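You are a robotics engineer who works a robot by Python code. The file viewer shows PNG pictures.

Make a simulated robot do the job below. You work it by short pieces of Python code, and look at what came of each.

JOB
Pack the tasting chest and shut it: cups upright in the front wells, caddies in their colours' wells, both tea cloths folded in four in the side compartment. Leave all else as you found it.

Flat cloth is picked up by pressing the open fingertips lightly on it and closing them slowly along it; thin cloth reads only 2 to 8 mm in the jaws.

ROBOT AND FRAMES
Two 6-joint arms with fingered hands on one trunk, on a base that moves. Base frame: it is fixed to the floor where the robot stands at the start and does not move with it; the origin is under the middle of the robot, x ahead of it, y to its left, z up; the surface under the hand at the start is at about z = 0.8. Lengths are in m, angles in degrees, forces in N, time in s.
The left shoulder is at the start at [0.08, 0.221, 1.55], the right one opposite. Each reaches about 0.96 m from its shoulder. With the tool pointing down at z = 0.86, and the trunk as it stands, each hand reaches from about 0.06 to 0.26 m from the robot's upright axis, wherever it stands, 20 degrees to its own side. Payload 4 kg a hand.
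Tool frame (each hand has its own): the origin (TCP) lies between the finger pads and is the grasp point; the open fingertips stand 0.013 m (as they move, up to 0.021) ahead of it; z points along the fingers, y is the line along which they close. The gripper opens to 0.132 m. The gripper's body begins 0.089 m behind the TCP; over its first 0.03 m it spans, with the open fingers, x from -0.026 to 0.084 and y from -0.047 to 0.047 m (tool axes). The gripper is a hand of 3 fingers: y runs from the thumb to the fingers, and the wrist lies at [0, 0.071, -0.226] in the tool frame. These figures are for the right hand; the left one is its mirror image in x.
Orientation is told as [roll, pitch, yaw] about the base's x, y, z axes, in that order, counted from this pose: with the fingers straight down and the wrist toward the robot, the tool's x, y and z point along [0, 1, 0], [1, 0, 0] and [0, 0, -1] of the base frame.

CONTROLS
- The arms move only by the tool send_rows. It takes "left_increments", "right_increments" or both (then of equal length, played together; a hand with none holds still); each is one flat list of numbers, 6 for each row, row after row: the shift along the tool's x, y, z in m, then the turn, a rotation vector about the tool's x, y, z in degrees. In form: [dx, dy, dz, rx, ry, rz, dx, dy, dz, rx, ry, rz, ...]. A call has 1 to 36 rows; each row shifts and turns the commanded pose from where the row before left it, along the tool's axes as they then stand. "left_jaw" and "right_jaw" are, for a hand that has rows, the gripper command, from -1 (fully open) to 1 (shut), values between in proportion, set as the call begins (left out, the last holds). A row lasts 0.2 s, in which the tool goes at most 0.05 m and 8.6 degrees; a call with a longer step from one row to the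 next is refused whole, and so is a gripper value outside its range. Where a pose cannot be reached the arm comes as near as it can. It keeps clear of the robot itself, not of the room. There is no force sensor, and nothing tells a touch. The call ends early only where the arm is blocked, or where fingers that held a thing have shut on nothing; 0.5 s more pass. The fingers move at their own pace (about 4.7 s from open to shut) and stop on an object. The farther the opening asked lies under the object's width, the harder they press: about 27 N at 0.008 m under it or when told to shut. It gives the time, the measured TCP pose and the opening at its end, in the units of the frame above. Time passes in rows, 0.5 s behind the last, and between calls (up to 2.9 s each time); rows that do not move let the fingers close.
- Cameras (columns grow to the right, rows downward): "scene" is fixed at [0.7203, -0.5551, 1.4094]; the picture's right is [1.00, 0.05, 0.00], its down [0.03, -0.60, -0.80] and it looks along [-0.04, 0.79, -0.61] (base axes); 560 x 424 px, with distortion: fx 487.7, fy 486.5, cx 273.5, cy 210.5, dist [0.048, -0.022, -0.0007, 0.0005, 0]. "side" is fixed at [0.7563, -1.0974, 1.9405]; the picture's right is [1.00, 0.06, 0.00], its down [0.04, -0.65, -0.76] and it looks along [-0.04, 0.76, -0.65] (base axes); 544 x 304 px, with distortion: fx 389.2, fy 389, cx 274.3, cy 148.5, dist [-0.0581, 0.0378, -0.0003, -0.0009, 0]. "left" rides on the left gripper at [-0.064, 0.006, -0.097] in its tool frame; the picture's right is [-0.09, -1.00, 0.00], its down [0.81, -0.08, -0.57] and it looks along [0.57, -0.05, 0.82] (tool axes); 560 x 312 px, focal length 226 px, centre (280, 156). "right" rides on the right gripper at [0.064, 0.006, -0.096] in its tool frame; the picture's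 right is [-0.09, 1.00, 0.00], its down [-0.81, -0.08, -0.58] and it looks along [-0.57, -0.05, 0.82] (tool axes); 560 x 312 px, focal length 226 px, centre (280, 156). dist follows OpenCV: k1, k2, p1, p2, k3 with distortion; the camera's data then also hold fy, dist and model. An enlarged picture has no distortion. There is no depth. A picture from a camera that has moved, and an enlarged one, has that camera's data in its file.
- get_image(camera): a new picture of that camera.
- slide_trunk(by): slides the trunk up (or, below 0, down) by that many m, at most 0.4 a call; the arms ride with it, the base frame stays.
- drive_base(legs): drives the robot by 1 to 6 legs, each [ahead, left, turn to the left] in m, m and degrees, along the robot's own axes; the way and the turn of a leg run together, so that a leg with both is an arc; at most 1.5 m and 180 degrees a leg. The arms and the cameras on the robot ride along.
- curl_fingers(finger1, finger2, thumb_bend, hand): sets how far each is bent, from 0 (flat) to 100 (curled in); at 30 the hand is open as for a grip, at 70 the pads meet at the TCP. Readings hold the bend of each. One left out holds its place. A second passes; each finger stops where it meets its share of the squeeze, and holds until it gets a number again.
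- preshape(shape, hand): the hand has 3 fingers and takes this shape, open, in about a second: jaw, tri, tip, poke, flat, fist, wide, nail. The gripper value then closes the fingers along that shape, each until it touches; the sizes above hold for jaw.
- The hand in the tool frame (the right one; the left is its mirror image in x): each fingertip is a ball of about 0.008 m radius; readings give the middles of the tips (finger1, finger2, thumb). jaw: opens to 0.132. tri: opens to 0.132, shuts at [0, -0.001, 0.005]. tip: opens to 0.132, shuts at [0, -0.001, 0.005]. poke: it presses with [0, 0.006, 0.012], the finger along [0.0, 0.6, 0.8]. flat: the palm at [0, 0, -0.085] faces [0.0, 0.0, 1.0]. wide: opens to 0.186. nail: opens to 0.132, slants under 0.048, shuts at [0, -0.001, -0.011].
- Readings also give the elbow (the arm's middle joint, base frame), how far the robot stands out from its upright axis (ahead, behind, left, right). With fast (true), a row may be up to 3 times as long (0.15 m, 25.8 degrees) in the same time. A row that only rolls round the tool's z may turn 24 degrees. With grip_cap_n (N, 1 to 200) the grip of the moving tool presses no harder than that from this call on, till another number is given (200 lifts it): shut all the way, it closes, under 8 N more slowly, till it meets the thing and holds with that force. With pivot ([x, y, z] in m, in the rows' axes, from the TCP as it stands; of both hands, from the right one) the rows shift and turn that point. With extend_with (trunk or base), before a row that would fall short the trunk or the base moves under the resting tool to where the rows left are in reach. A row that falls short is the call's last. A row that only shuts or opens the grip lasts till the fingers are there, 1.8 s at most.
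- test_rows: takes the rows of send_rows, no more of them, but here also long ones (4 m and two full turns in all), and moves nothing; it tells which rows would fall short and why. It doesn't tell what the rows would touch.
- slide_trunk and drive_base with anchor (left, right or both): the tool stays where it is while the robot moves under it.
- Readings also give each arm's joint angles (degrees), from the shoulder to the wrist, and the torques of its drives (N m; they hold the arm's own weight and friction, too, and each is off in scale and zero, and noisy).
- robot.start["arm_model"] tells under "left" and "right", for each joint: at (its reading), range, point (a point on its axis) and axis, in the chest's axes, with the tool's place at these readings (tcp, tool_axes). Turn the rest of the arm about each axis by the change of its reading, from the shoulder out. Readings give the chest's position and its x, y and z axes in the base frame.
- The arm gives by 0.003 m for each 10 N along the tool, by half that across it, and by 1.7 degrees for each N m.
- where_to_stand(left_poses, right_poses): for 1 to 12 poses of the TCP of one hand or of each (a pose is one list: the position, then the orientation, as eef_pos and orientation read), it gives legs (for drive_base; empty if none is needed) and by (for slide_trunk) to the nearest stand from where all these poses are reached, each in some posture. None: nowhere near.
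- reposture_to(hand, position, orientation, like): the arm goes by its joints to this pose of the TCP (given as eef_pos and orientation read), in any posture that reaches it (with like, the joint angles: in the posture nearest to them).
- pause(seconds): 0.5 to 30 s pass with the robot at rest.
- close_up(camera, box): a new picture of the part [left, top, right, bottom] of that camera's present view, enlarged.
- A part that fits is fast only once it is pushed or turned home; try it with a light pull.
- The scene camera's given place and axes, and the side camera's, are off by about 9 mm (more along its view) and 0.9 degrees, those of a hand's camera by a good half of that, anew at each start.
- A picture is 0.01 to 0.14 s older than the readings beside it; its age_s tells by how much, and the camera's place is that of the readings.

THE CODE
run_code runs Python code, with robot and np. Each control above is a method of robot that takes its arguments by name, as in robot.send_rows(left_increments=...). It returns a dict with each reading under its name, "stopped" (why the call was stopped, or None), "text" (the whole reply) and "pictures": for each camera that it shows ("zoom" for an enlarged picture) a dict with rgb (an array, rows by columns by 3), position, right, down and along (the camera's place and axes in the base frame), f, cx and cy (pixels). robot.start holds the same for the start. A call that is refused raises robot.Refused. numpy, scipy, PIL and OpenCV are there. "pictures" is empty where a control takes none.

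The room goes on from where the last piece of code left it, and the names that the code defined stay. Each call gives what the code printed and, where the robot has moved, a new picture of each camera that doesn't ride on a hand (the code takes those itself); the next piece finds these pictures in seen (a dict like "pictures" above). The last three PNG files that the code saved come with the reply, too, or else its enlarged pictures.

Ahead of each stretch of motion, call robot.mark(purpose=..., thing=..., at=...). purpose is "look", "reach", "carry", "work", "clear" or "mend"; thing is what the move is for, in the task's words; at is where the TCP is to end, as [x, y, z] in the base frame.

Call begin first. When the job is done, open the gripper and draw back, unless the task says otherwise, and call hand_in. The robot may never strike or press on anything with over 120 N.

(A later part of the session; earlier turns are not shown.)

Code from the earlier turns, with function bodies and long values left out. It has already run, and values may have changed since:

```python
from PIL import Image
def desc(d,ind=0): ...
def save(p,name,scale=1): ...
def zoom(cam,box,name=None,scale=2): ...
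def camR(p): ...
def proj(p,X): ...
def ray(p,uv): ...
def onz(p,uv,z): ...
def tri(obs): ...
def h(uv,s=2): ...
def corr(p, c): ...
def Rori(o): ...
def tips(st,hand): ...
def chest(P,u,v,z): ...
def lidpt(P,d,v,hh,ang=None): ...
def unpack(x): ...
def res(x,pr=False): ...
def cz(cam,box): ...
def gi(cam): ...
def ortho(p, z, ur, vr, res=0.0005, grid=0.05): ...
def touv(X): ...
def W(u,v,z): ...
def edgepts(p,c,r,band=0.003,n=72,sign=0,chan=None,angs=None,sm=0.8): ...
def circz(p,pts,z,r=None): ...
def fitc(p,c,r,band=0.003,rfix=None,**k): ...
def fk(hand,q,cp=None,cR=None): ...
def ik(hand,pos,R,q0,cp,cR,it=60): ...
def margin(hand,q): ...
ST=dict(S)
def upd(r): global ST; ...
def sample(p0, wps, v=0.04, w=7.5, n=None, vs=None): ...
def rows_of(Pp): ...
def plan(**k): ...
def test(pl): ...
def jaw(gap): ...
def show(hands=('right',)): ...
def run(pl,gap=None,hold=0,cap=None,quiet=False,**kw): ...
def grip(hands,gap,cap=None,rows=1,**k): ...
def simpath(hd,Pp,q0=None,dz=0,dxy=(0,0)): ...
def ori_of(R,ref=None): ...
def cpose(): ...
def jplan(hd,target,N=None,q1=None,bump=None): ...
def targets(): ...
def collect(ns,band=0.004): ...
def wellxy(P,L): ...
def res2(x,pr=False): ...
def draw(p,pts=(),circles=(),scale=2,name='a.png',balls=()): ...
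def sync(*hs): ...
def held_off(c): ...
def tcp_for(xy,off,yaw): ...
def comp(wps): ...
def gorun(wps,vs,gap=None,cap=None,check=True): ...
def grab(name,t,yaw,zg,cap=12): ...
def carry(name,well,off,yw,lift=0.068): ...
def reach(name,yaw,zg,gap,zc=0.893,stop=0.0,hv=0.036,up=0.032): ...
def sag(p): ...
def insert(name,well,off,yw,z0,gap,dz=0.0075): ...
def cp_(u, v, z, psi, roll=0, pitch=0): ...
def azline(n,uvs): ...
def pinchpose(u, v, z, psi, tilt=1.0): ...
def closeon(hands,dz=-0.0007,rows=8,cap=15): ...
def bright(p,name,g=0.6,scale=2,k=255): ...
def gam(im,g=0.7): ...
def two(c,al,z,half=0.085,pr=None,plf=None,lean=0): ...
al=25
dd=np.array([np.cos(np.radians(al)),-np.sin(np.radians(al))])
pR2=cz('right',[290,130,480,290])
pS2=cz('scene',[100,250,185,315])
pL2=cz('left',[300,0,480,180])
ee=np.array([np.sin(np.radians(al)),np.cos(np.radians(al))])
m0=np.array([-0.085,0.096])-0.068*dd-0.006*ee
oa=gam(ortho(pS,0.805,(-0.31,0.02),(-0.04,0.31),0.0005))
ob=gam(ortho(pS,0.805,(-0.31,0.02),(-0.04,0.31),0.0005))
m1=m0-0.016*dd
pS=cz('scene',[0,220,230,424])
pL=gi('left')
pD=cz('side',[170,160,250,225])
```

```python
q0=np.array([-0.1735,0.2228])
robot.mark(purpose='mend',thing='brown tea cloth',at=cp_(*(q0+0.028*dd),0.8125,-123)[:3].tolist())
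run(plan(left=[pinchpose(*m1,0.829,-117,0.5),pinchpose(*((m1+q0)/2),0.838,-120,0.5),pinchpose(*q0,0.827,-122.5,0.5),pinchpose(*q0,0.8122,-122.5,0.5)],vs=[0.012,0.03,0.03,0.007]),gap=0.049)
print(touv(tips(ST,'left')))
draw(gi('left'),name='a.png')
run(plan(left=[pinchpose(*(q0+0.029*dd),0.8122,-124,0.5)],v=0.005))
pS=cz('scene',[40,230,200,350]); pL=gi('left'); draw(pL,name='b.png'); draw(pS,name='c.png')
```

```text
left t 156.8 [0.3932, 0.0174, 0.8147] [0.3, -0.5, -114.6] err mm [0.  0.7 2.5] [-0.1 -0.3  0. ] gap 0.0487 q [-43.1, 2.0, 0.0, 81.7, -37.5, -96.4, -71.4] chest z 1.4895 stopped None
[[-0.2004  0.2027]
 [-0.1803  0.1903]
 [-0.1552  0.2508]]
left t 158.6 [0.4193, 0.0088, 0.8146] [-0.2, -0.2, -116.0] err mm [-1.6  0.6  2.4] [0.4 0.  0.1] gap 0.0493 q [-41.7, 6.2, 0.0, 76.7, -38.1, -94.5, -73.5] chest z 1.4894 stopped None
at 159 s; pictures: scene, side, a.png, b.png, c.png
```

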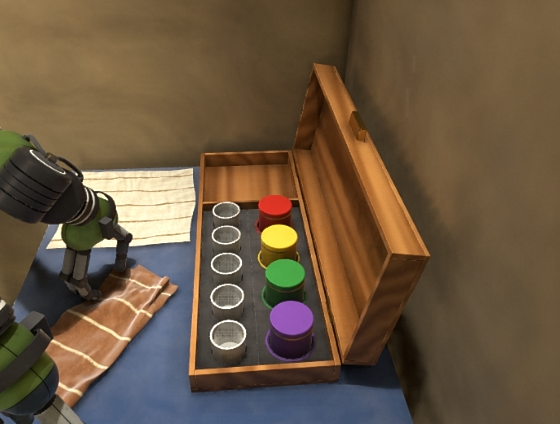

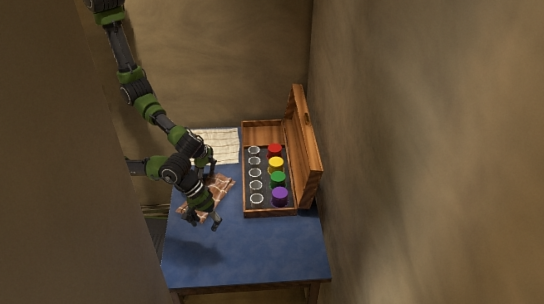

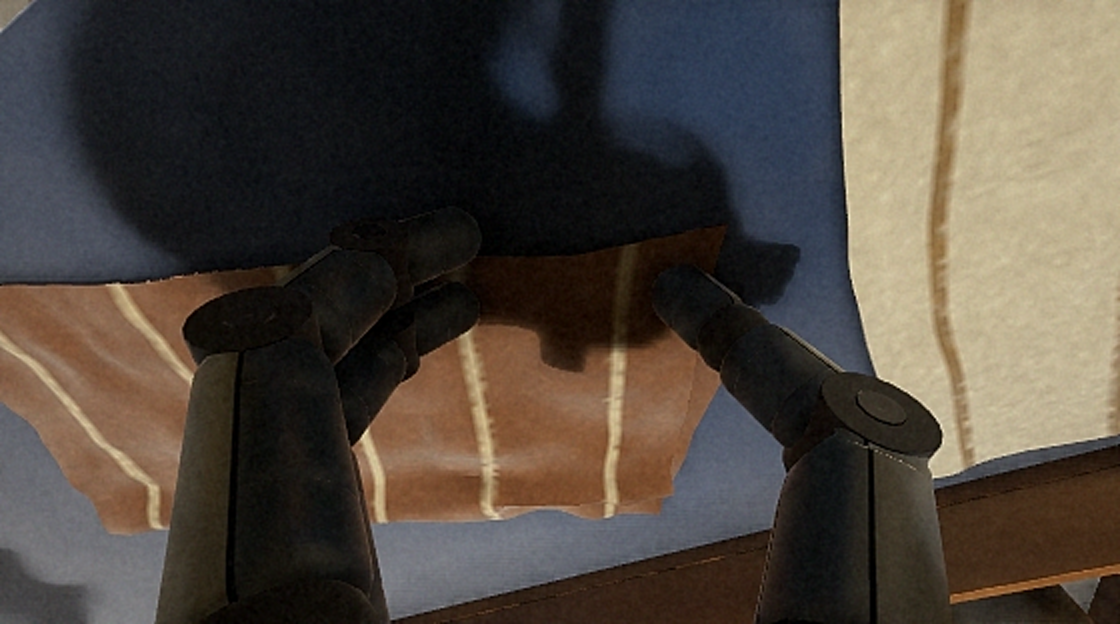

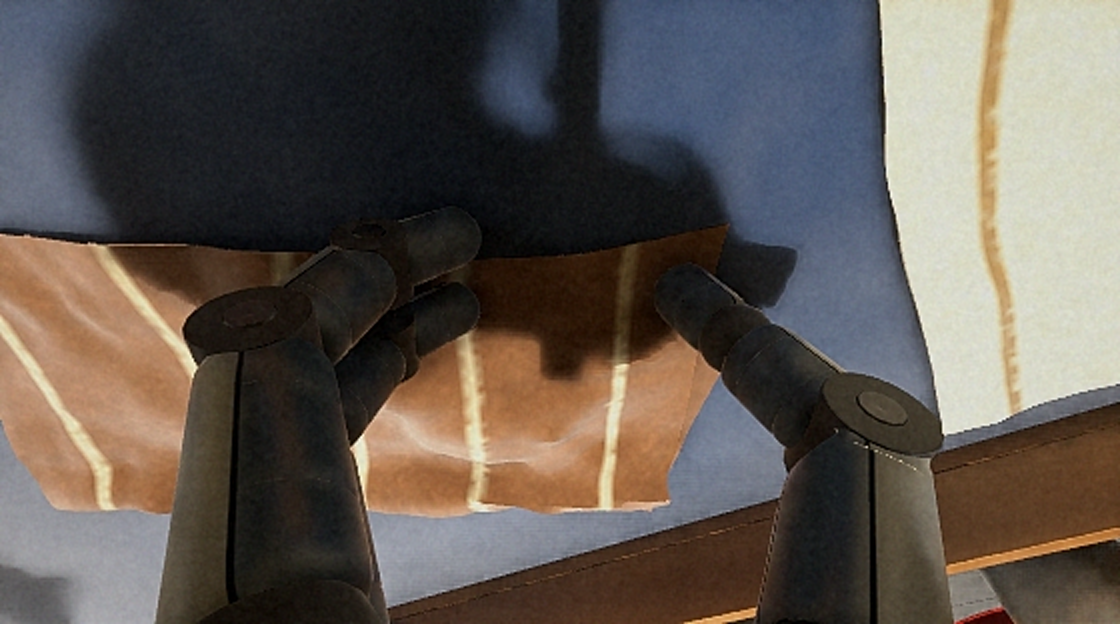

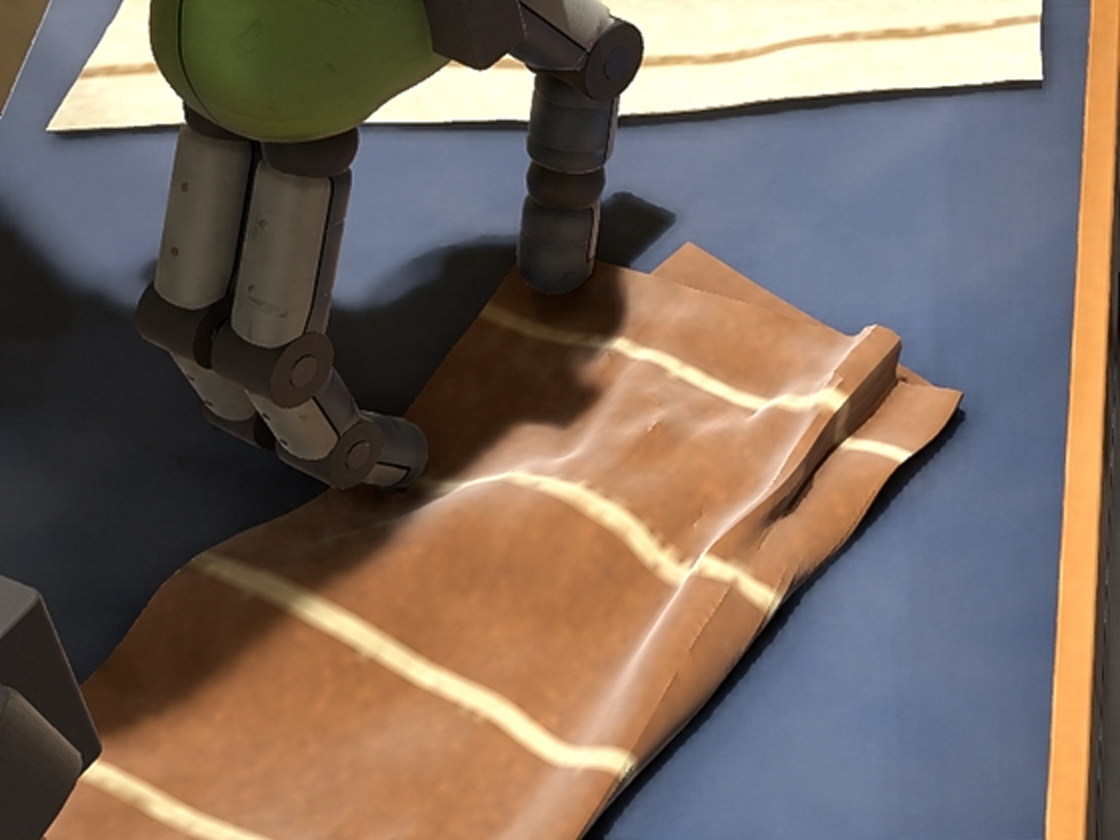

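```python
q1=q0+0.029*dd
robot.mark(purpose='reach',thing='brown tea cloth',at=cp_(-0.145,0.115,0.8125,-120)[:3].tolist())
run(plan(left=[pinchpose(*q1,0.832,-124,0.5),pinchpose(-0.146,0.17,0.852,-122,0.5),pinchpose(-0.145,0.115,0.85,-120,0.5)],vs=[0.012,0.025,0.025]),gap=0.064)
pL=gi('left'); pS=cz('scene',[0,220,230,424]); pD=cz('side',[165,160,250,228]); draw(pL,name='a.png'); draw(pS,name='b.png')
Image.fromarray(np.hstack([gam(ortho(p,0.805,(-0.30,0.0),(-0.02,0.29),0.0005,0.02)) for p in (pL,pS)])).save('c.png')
```

```text
left t 160.5 [0.4357, -0.0858, 0.8498] [-0.1, -0.6, -112.2] err mm [-0.4  0.4 -0.2] [-0.1  0.1 -0.1] gap 0.0639 q [-48.4, 18.8, 0.0, 65.9, -35.6, -101.9, -65.9] chest z 1.4894 stopped None
at 160 s; pictures: scene, side, a.png, b.png, c.png
```

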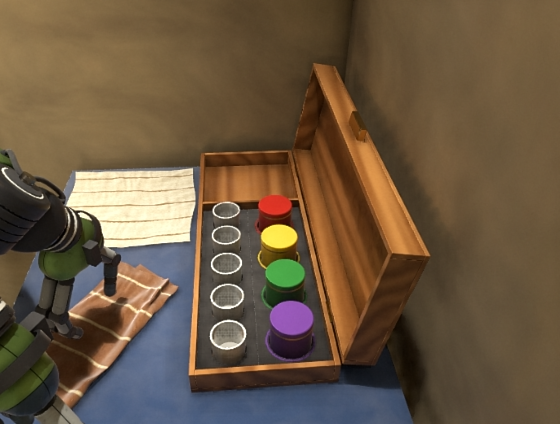

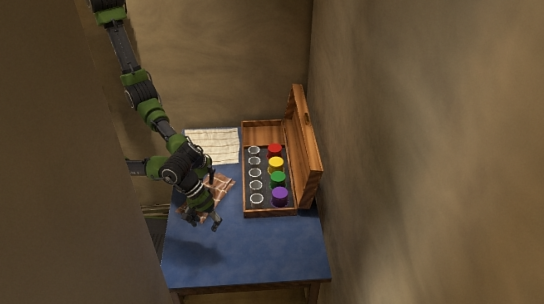

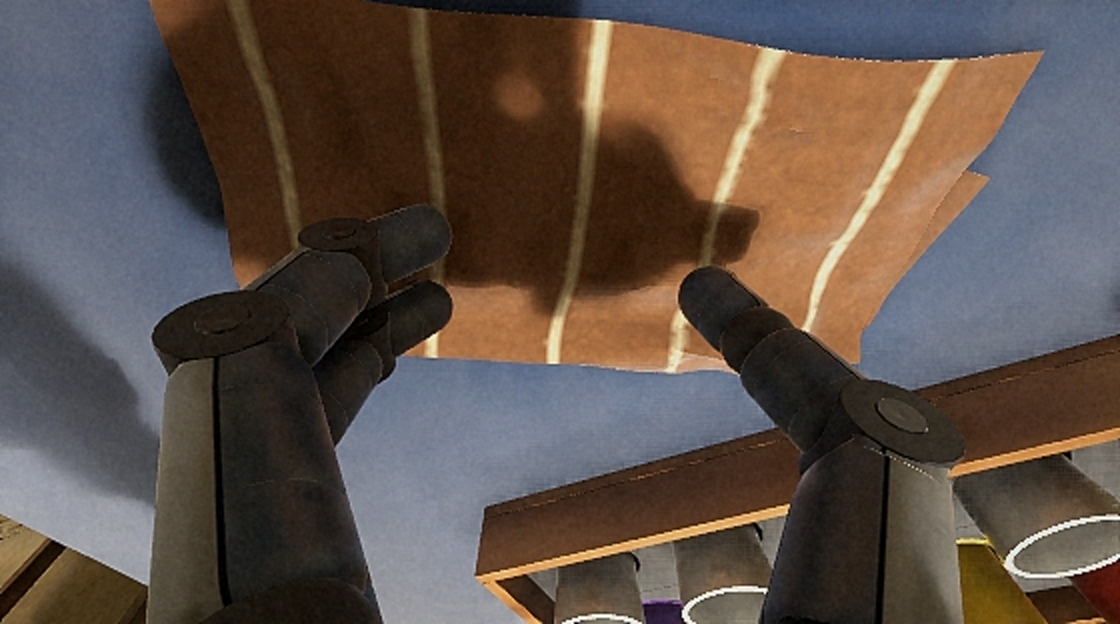

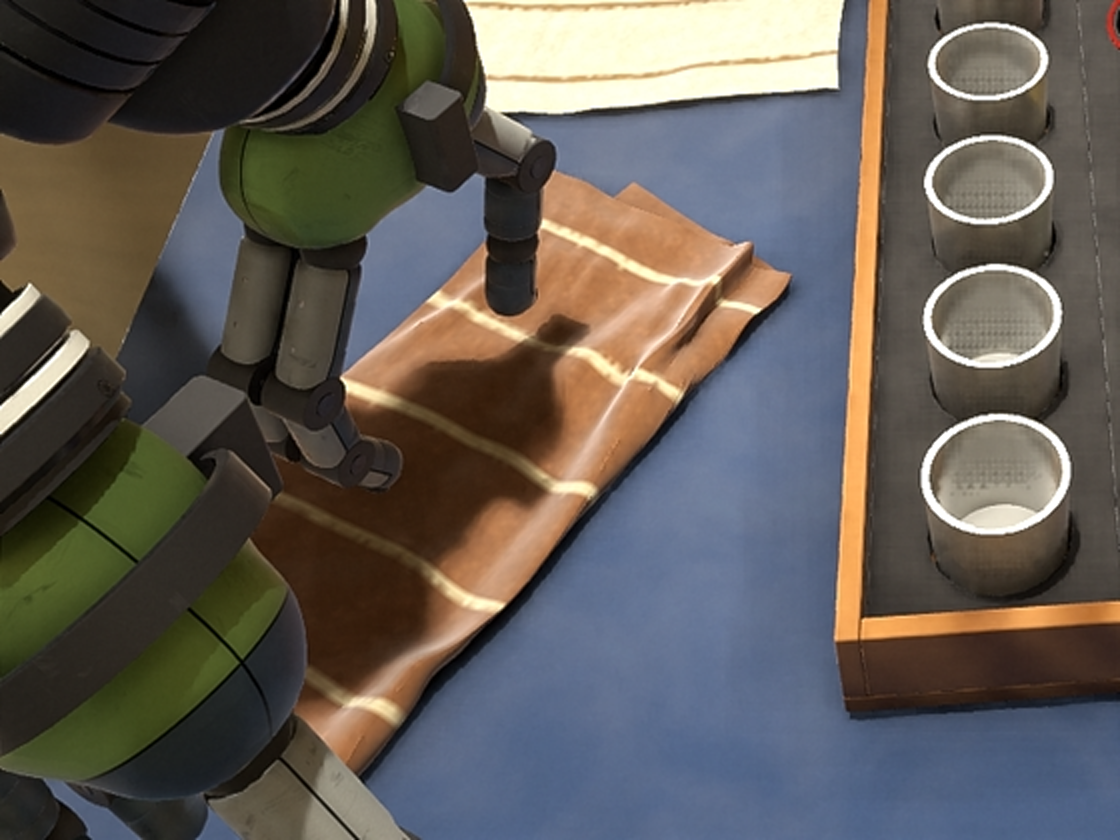

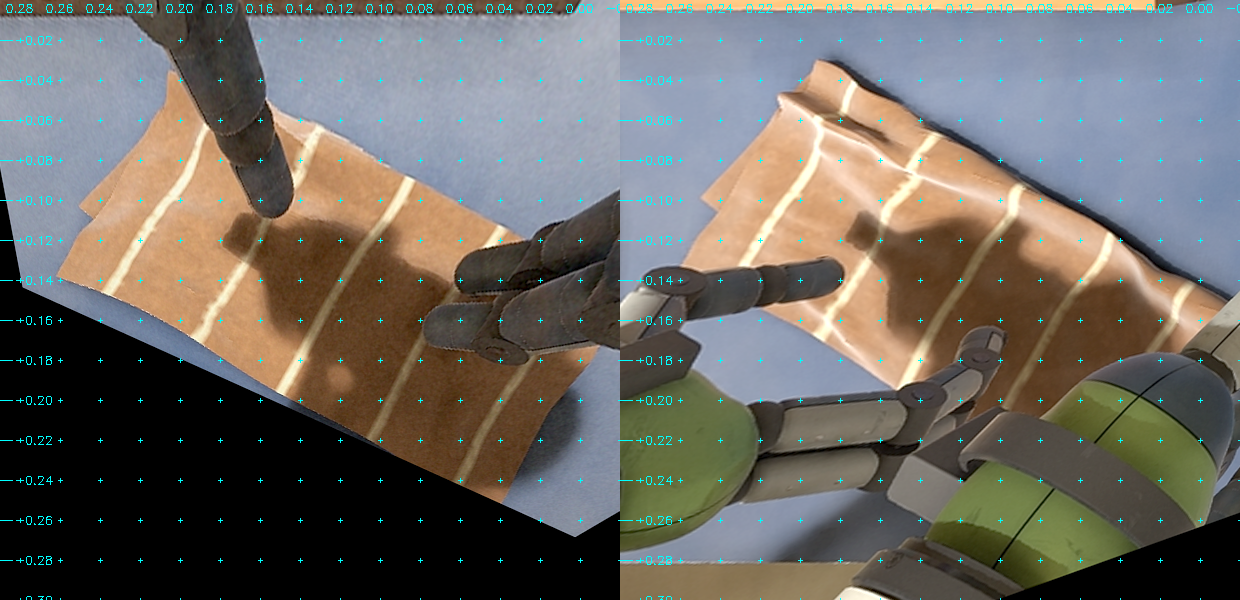

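```python
m2=np.array([-0.145,0.112]); sync('left')
robot.mark(purpose='work',thing='brown tea cloth',at=cp_(*m2,0.812,-120)[:3].tolist())
run(plan(left=[pinchpose(*m2,0.826,-120,0.5),pinchpose(*m2,0.812,-120,0.5)],vs=[0.015,0.007]))
closeon(['left'],dz=-0.0003,rows=10,cap=18)
print(ST['left_fingertips'],ST['left_bend'])
pL=gi('left'); pS=cz('scene',[20,240,190,400]); draw(pL,name='a.png'); draw(pS,name='b.png'); bright(cz('left',[220,30,380,230]),'c.png',0.6,k=300)
```

```text
left t 162.0 [0.4365, -0.0896, 0.8147] [0.0, -0.3, -112.1] err mm [-0.  -0.4  2.7] [ 0.2 -0.1  0. ] gap 0.0635 q [-48.6, 21.6, 0.0, 55.5, -35.1, -96.0, -61.3] chest z 1.4895 stopped None
left t 168.0 [0.4374, -0.0894, 0.8127] [0.0, -0.3, -112.1] err mm [ 0.9 -0.2  1. ] [ 0.2 -0.1  0. ] gap 0.0102 q [-48.6, 21.7, 0.0, 55.0, -35.1, -95.7, -61.1] chest z 1.4894 stopped None
[[-0.0126, -0.0083, 0.0001], [0.0123, -0.0076, 0.0017], [-0.0005, -0.0224, 0.0011]] [77.0, 76.0, 59.0]
at 168 s; pictures: scene, side, a.png, b.png, c.png
```

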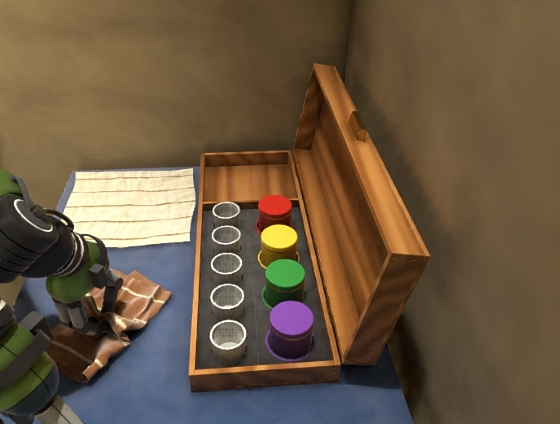

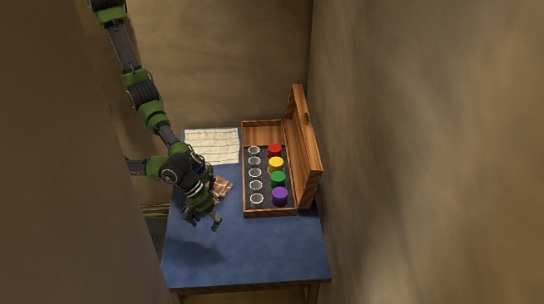

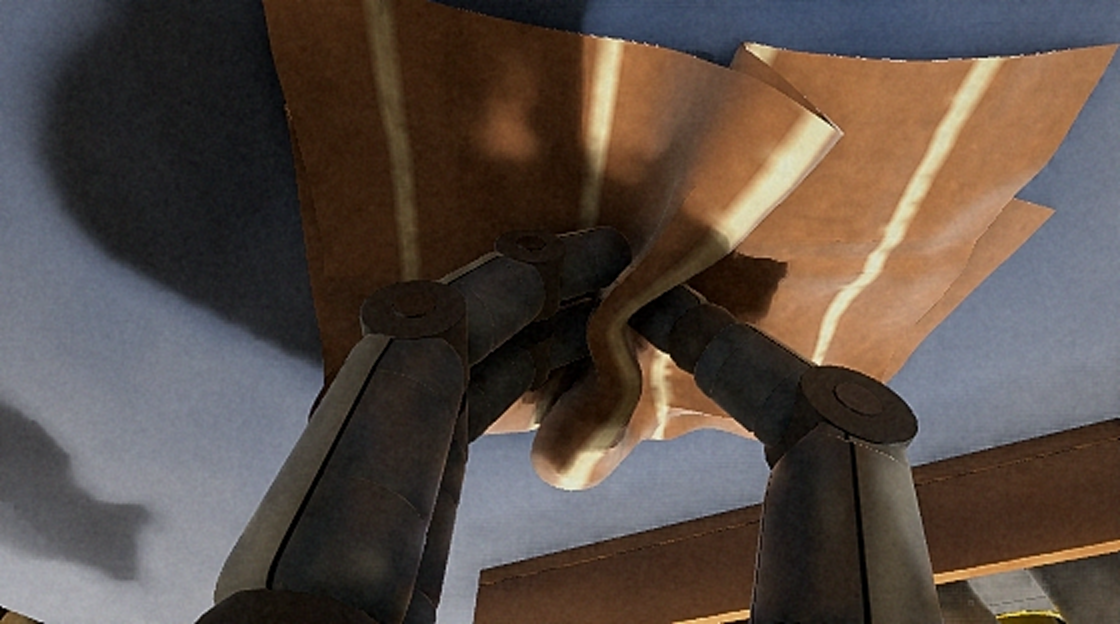

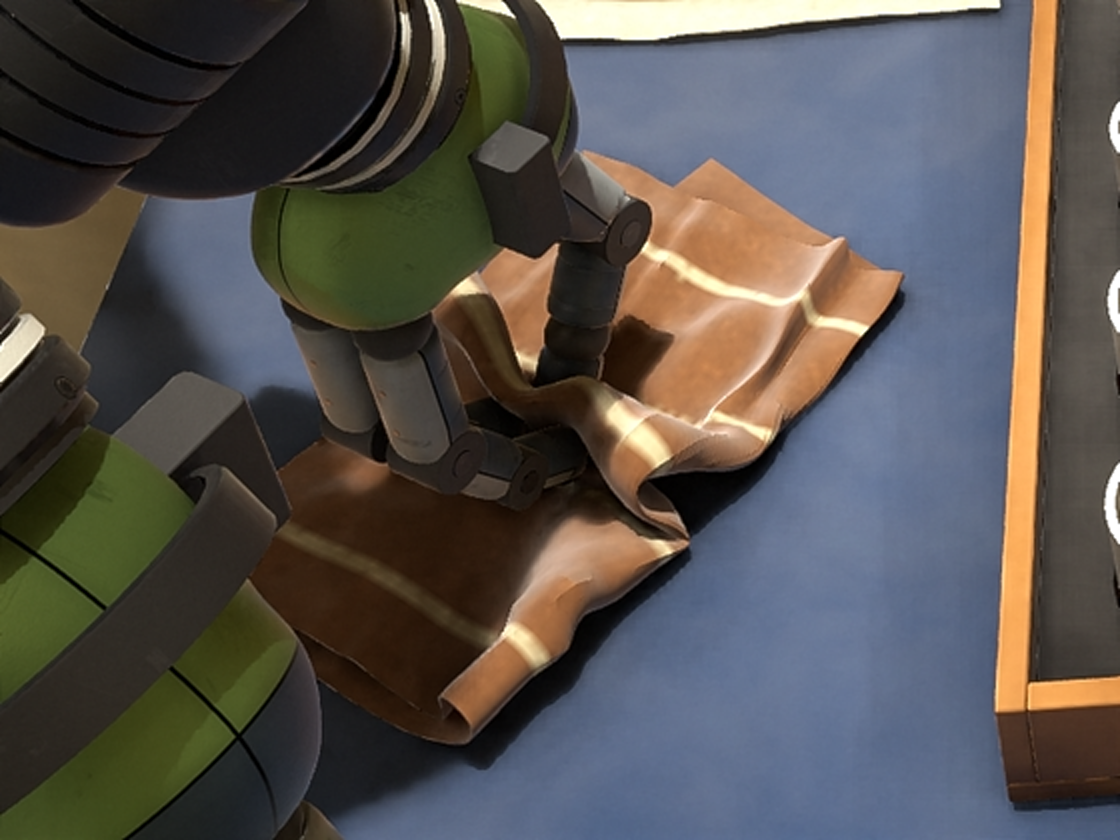

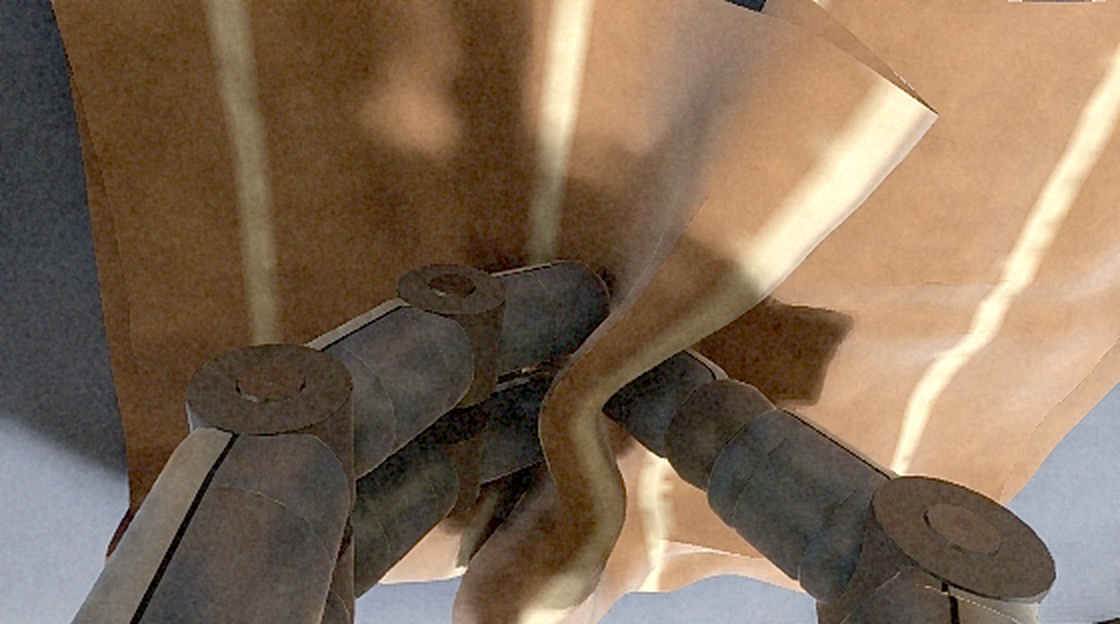

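```python
pl=plan(left=[cp_(*m2,0.86,-120),cp_(-0.143,0.118,0.91,-123),cp_(-0.135,0.15,0.955,-135),cp_(-0.115,0.27,0.975,-152)],vs=[0.012,0.016,0.018,0.028])
sm=simpath('left',pl['left']); print(sm[:,-2].round(0),sm[:,-1].max())
tt=test(pl); print(tt)
if tt.startswith('every'):
    robot.mark(purpose='carry',thing='brown tea cloth',at=cp_(0.14,0.464,0.83,-168)[:3].tolist())
    run(pl); print(ST['left_fingertips'],ST['left_bend'])
    pL=gi('left'); pS=cz('scene',[0,130,200,300]); pD=cz('side',[165,110,255,200]); draw(pL,name='a.png'); draw(pS,name='b.png'); draw(pD,name='c.png')
```

```text
[20. 19. 17. 15. 13. 11.  9.  8.  7.  6.  7.  9. 11. 13. 16. 20. 23.] 0.09084422480956267
every row is in reach
left fingertips at the last pose, as now bent (base frame): [[0.444, 0.086, 0.974], [0.458, 0.066, 0.973], [0.463, 0.085, 0.974]]
left t 171.8 [0.4453, 0.0713, 0.9761] [0.0, 0.1, -144.2] err mm [ 0.7 -0.2  1.1] [ 0.1 -0.1 -0.1] gap 0.0099 q [-32.0, -1.5, 0.0, 112.8, -36.7, -92.8, -120.2] chest z 1.4894 stopped None
[[-0.0126, -0.0083, 0.0001], [0.0123, -0.0076, 0.0017], [0.0, -0.0213, 0.0008]] [77.0, 76.0, 60.0]
at 172 s; pictures: scene, side, a.png, b.png, c.png
```

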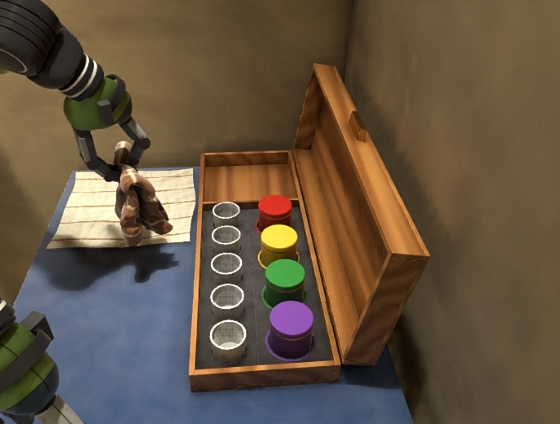

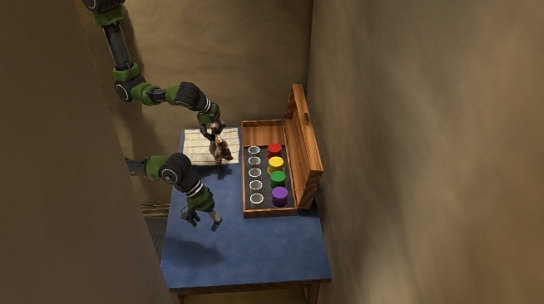

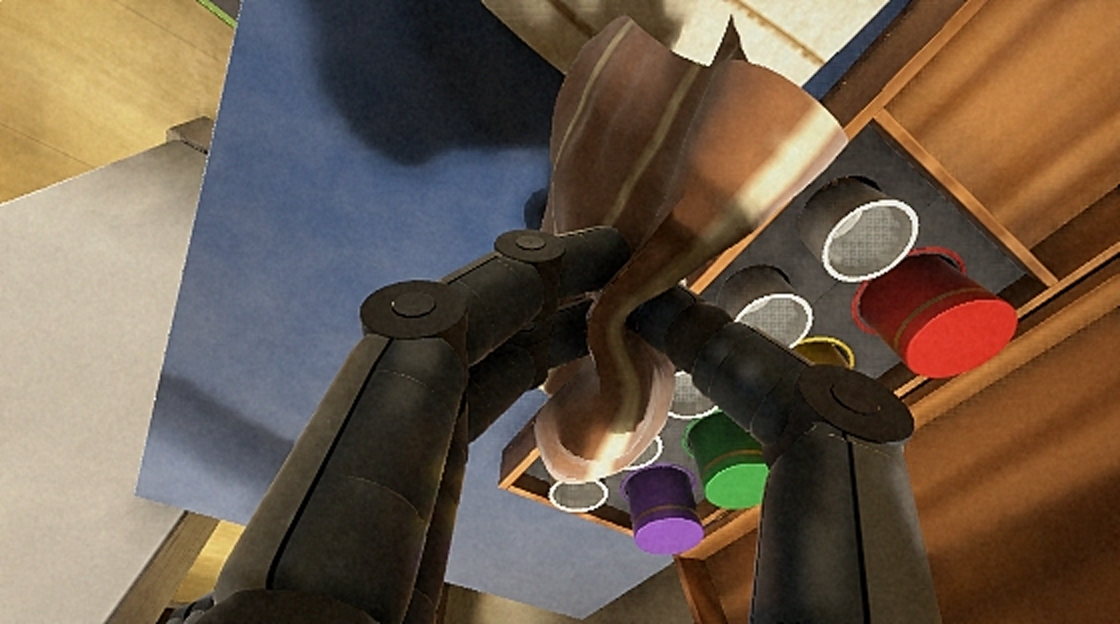

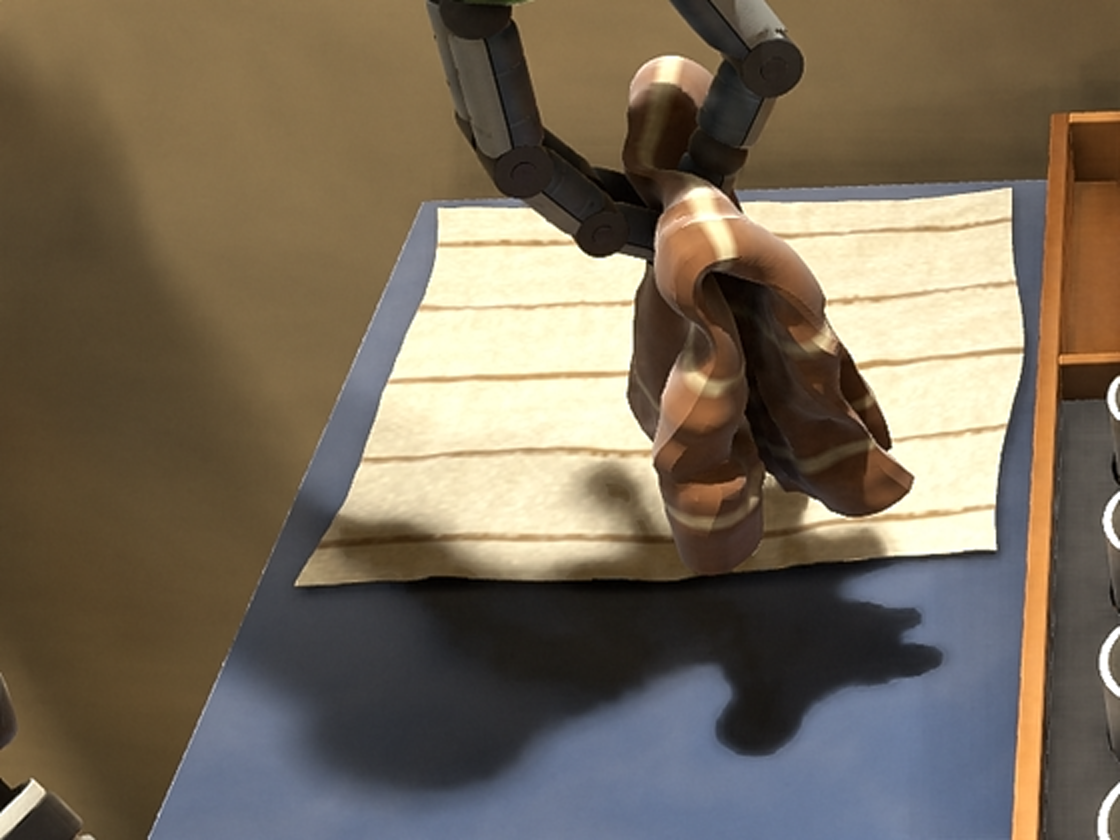

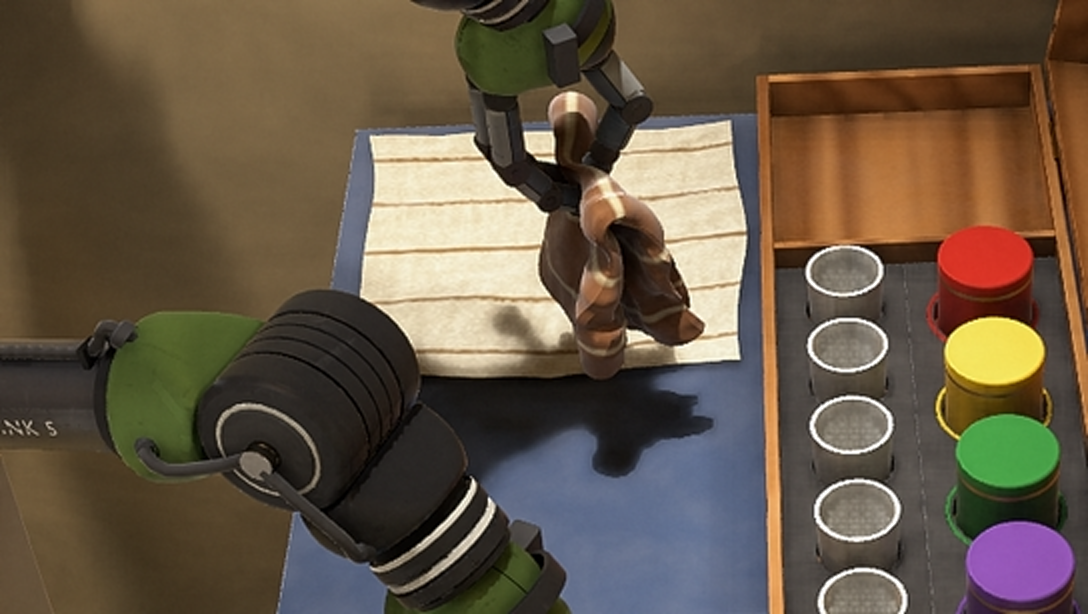

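```python
def totool(X,hd='left'): return Rori(ST[hd+'_orientation']).T@(X-np.array(ST[hd+'_eef_pos']))
pR=gi('right'); draw(pR,name='a.png')
for nm,ob in {'thumb side fold corner':[(pS,(912,482)),(pD,(703,327))],'thumb side free corner':[(pS,(890,447)),(pD,(690,302))],'same w left':[(pS,(890,447)),(pD,(690,302)),(pL,(730,15))],'finger side fold corner':[(pS,(720,572)),(pD,(600,378))],'apex far':[(pS,(675,62)),(pD,(572,95)),(pL,(843,135))],'apex near':[(pS,(722,255)),(pD,(617,217)),(pL,(595,475))]}.items():
    X,e=tri([(p,h(uv)) for p,uv in ob]); print(nm,X,touv(X),totool(X),e)
```

```text
thumb side fold corner [0.5265 0.0651 0.8802] [-0.0348  0.2525] [ 0.0525 -0.0621  0.096 ] [array([-0.1,  0.3]), array([ 0. , -0.2])]
thumb side free corner [0.5146 0.0874 0.8782] [-0.0435  0.2763] [ 0.0275 -0.0655  0.098 ] [array([ 0.9, -1.5]), array([-0.5,  0.8])]
same w left [0.4847 0.1803 0.7949] [-0.0604  0.3723] [-0.0653 -0.0954  0.1814] [array([1.6, 6.1]), array([-8.8,  0.4]), array([10.3,  3.6])]
finger side fold corner [0.4681 0.033  0.865 ] [-0.097   0.2287] [0.0444 0.0041 0.1111] [array([-0.1,  0.8]), array([ 0. , -0.4])]
apex far [0.4474 0.1352 0.9988] [-0.1036  0.3328] [-0.0506 -0.0391 -0.0227] [array([ 0.8, -2. ]), array([ 1.4, -0.8]), array([-10. ,  -1.6])]
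apex near [0.4898 0.0334 0.9916] [-0.0755  0.2261] [ 0.0568 -0.014  -0.0155] [array([0.7, 0.2]), array([ 0.8, -0.9]), array([-2.4, -0.9])]
at 172 s; pictures: a.png
```

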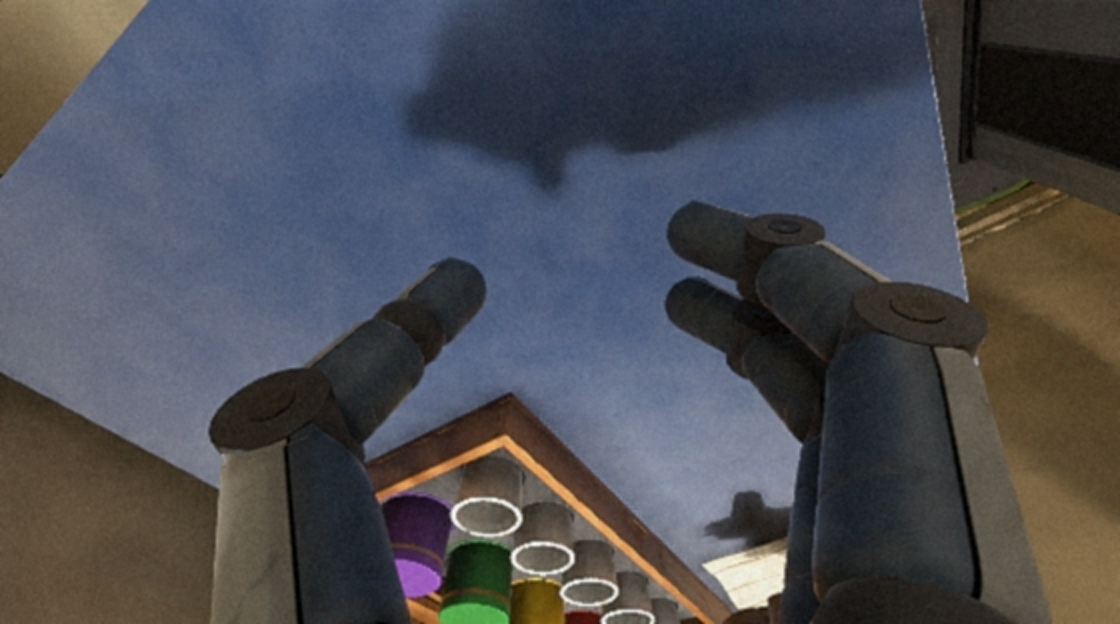

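```python
vC=0.459
wp=[cp_(-0.085,0.40,0.968,-162,0,14),cp_(-0.055,vC,0.94,-165,0,25),cp_(-0.01,vC,0.925,-165,0,27),cp_(0.04,vC,0.898,-166,0,25)]
pl=plan(left=wp,vs=[0.035,0.025,0.016,0.016])
sm=simpath('left',pl['left']); print(sm[:,-2].round(0),sm[:,-1].max(),sm[-1])
print(simpath('left',[cp_(0.09,vC,0.865,-167,0,18),cp_(0.122,vC,0.835,-167,0,10)],q0=sm[-1,:7]).round(1))
tt=test(pl); print(tt)
if tt.startswith('every'):
    run(pl)
    pL=gi('left'); pS=cz('scene',[140,100,320,240]); pD=cz('side',[205,85,295,160]); draw(pL,name='a.png'); draw(pS,name='b.png'); draw(pD,name='c.png')
```

```text
[23. 24. 26. 26. 20. 14.  9.  7.  7.  7.  7.  7.  8.  8.  8.] 0.043557435258786914 [   5.1215   24.5434    0.       66.059    -9.8254  -77.212  -164.2922    7.7078    0.0015]
[[   5.3   29.9    0.    52.3  -10.4  -61.8 -162.6    9.4    0.2]
 [   5.3   32.2    0.    42.9  -13.   -47.  -158.8   13.2    0.2]]
every row is in reach
left fingertips at the last pose, as now bent (base frame): [[0.575, 0.294, 0.896], [0.582, 0.271, 0.893], [0.59, 0.288, 0.889]]
left t 175.4 [0.5734, 0.2804, 0.8985] [-6.6, -24.4, -156.7] err mm [1.1 0.5 0.5] [ 0.1  0.2 -0. ] gap 0.0099 q [5.1, 23.8, 0.0, 67.9, -9.9, -78.2, -164.5] chest z 1.4894 stopped None
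at 175 s; pictures: scene, side, a.png, b.png, c.png
```

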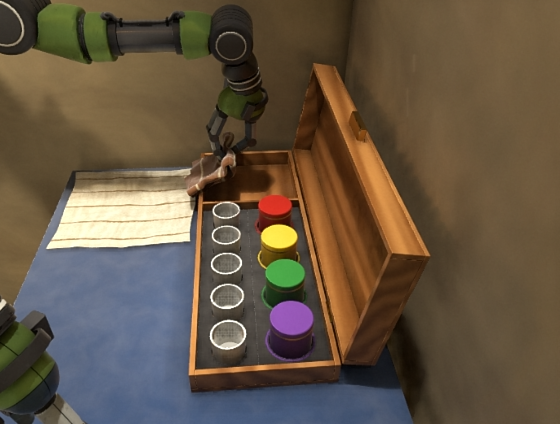

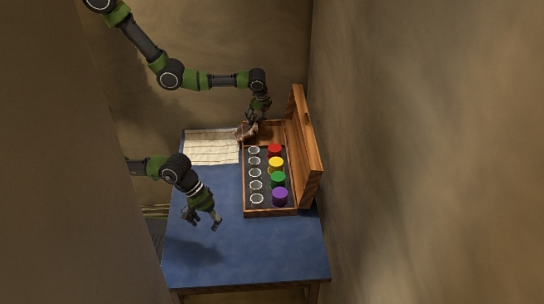

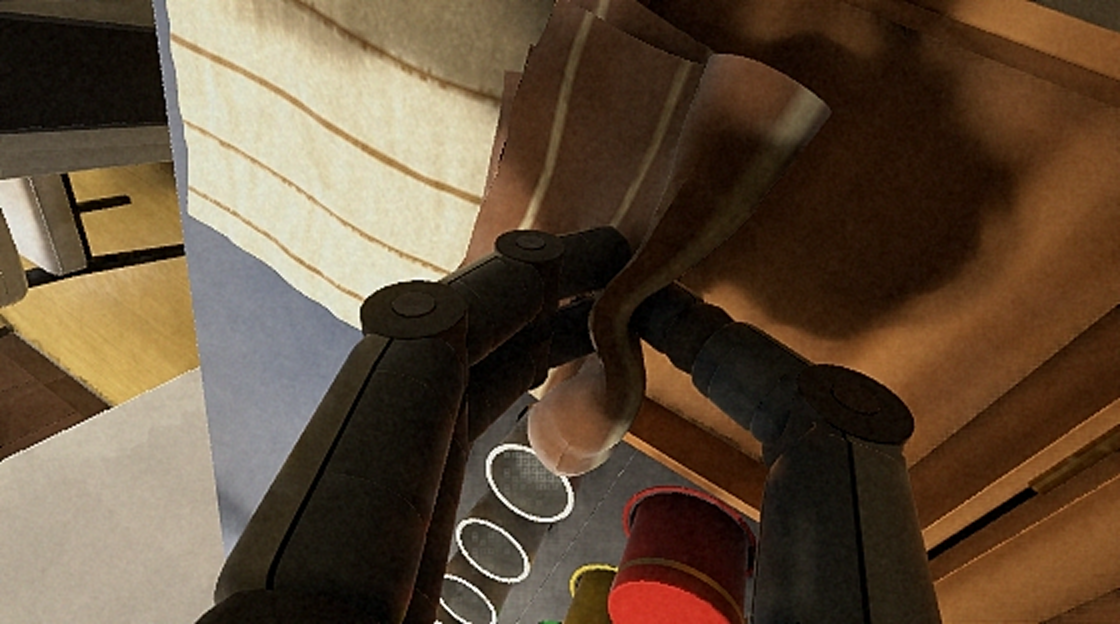

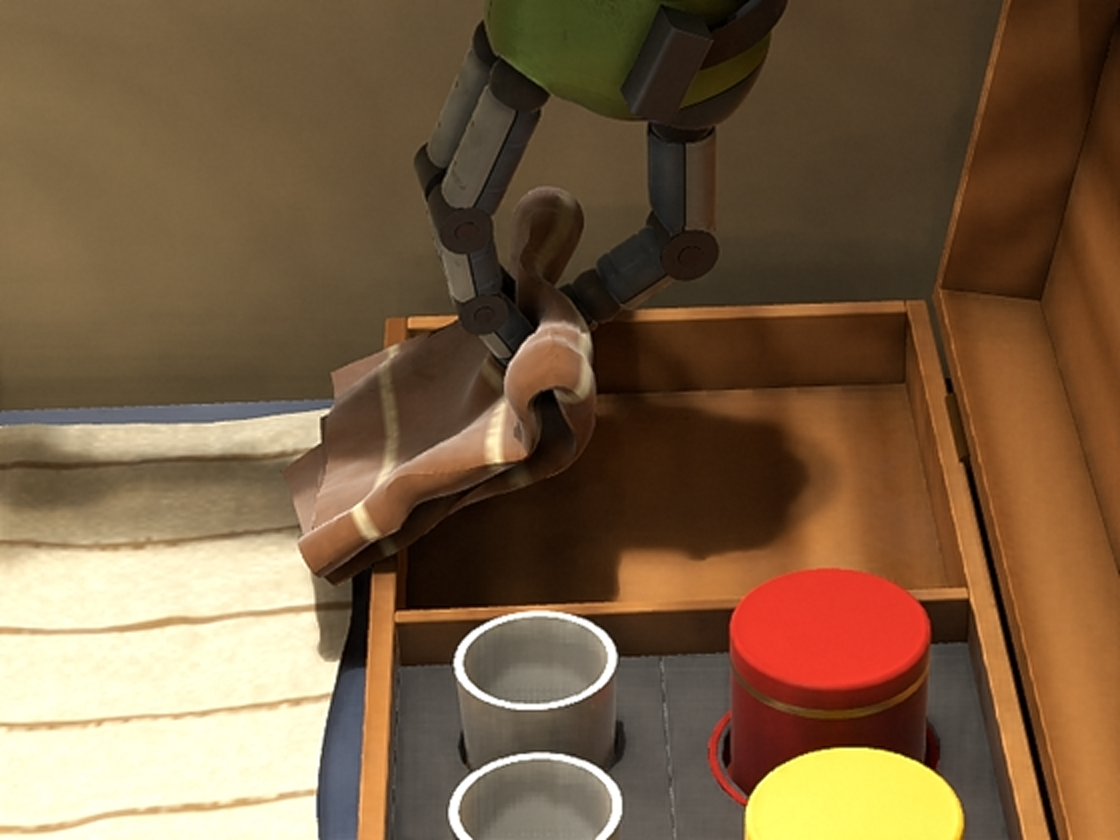

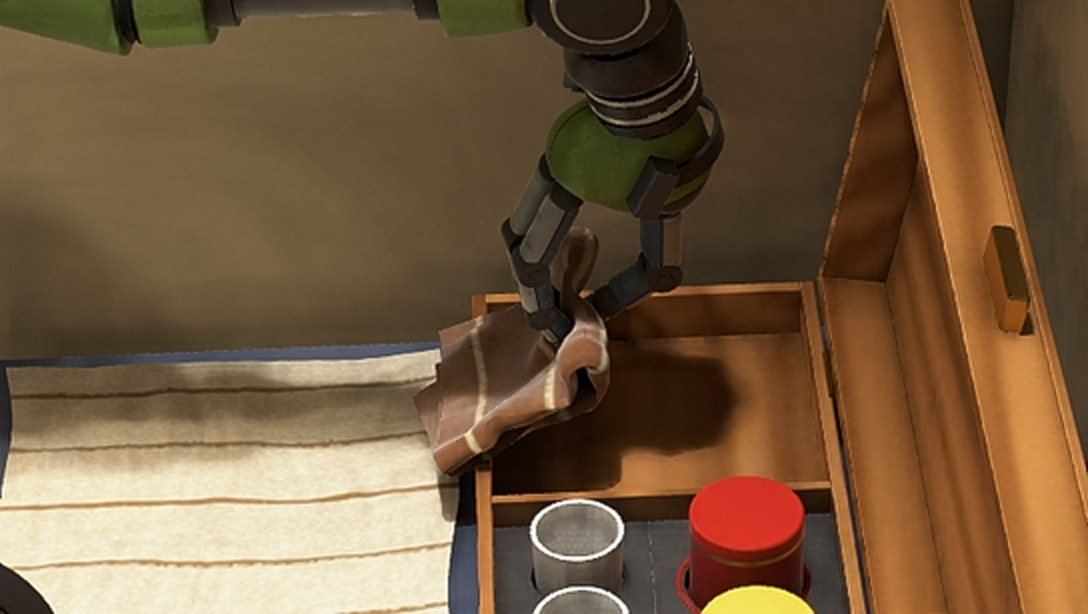

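```python
pl=plan(left=[cp_(0.09,vC,0.868,-167,0,19),cp_(0.116,vC,0.843,-167,0,13),cp_(0.122,vC,0.829,-167,0,11)],vs=[0.016,0.013,0.008])
tt=test(pl); print(tt)
if tt.startswith('every'):
    run(pl)
    pL=gi('left'); pS=cz('scene',[180,115,320,220]); pD=cz('side',[225,95,305,155]); draw(pL,name='a.png'); draw(pS,name='b.png'); draw(pD,name='c.png')
```

```text
every row is in reach
left fingertips at the last pose, as now bent (base frame): [[0.657, 0.305, 0.828], [0.664, 0.282, 0.826], [0.673, 0.299, 0.825]]
left t 177.8 [0.6543, 0.2912, 0.8297] [-2.6, -10.6, -158.9] err mm [0.7 0.1 0.7] [ 0.1 -0.1 -0. ] gap 0.0099 q [5.3, 32.2, 0.0, 42.6, -13.0, -47.4, -158.8] chest z 1.4894 stopped None
at 178 s; pictures: scene, side, a.png, b.png, c.png
```

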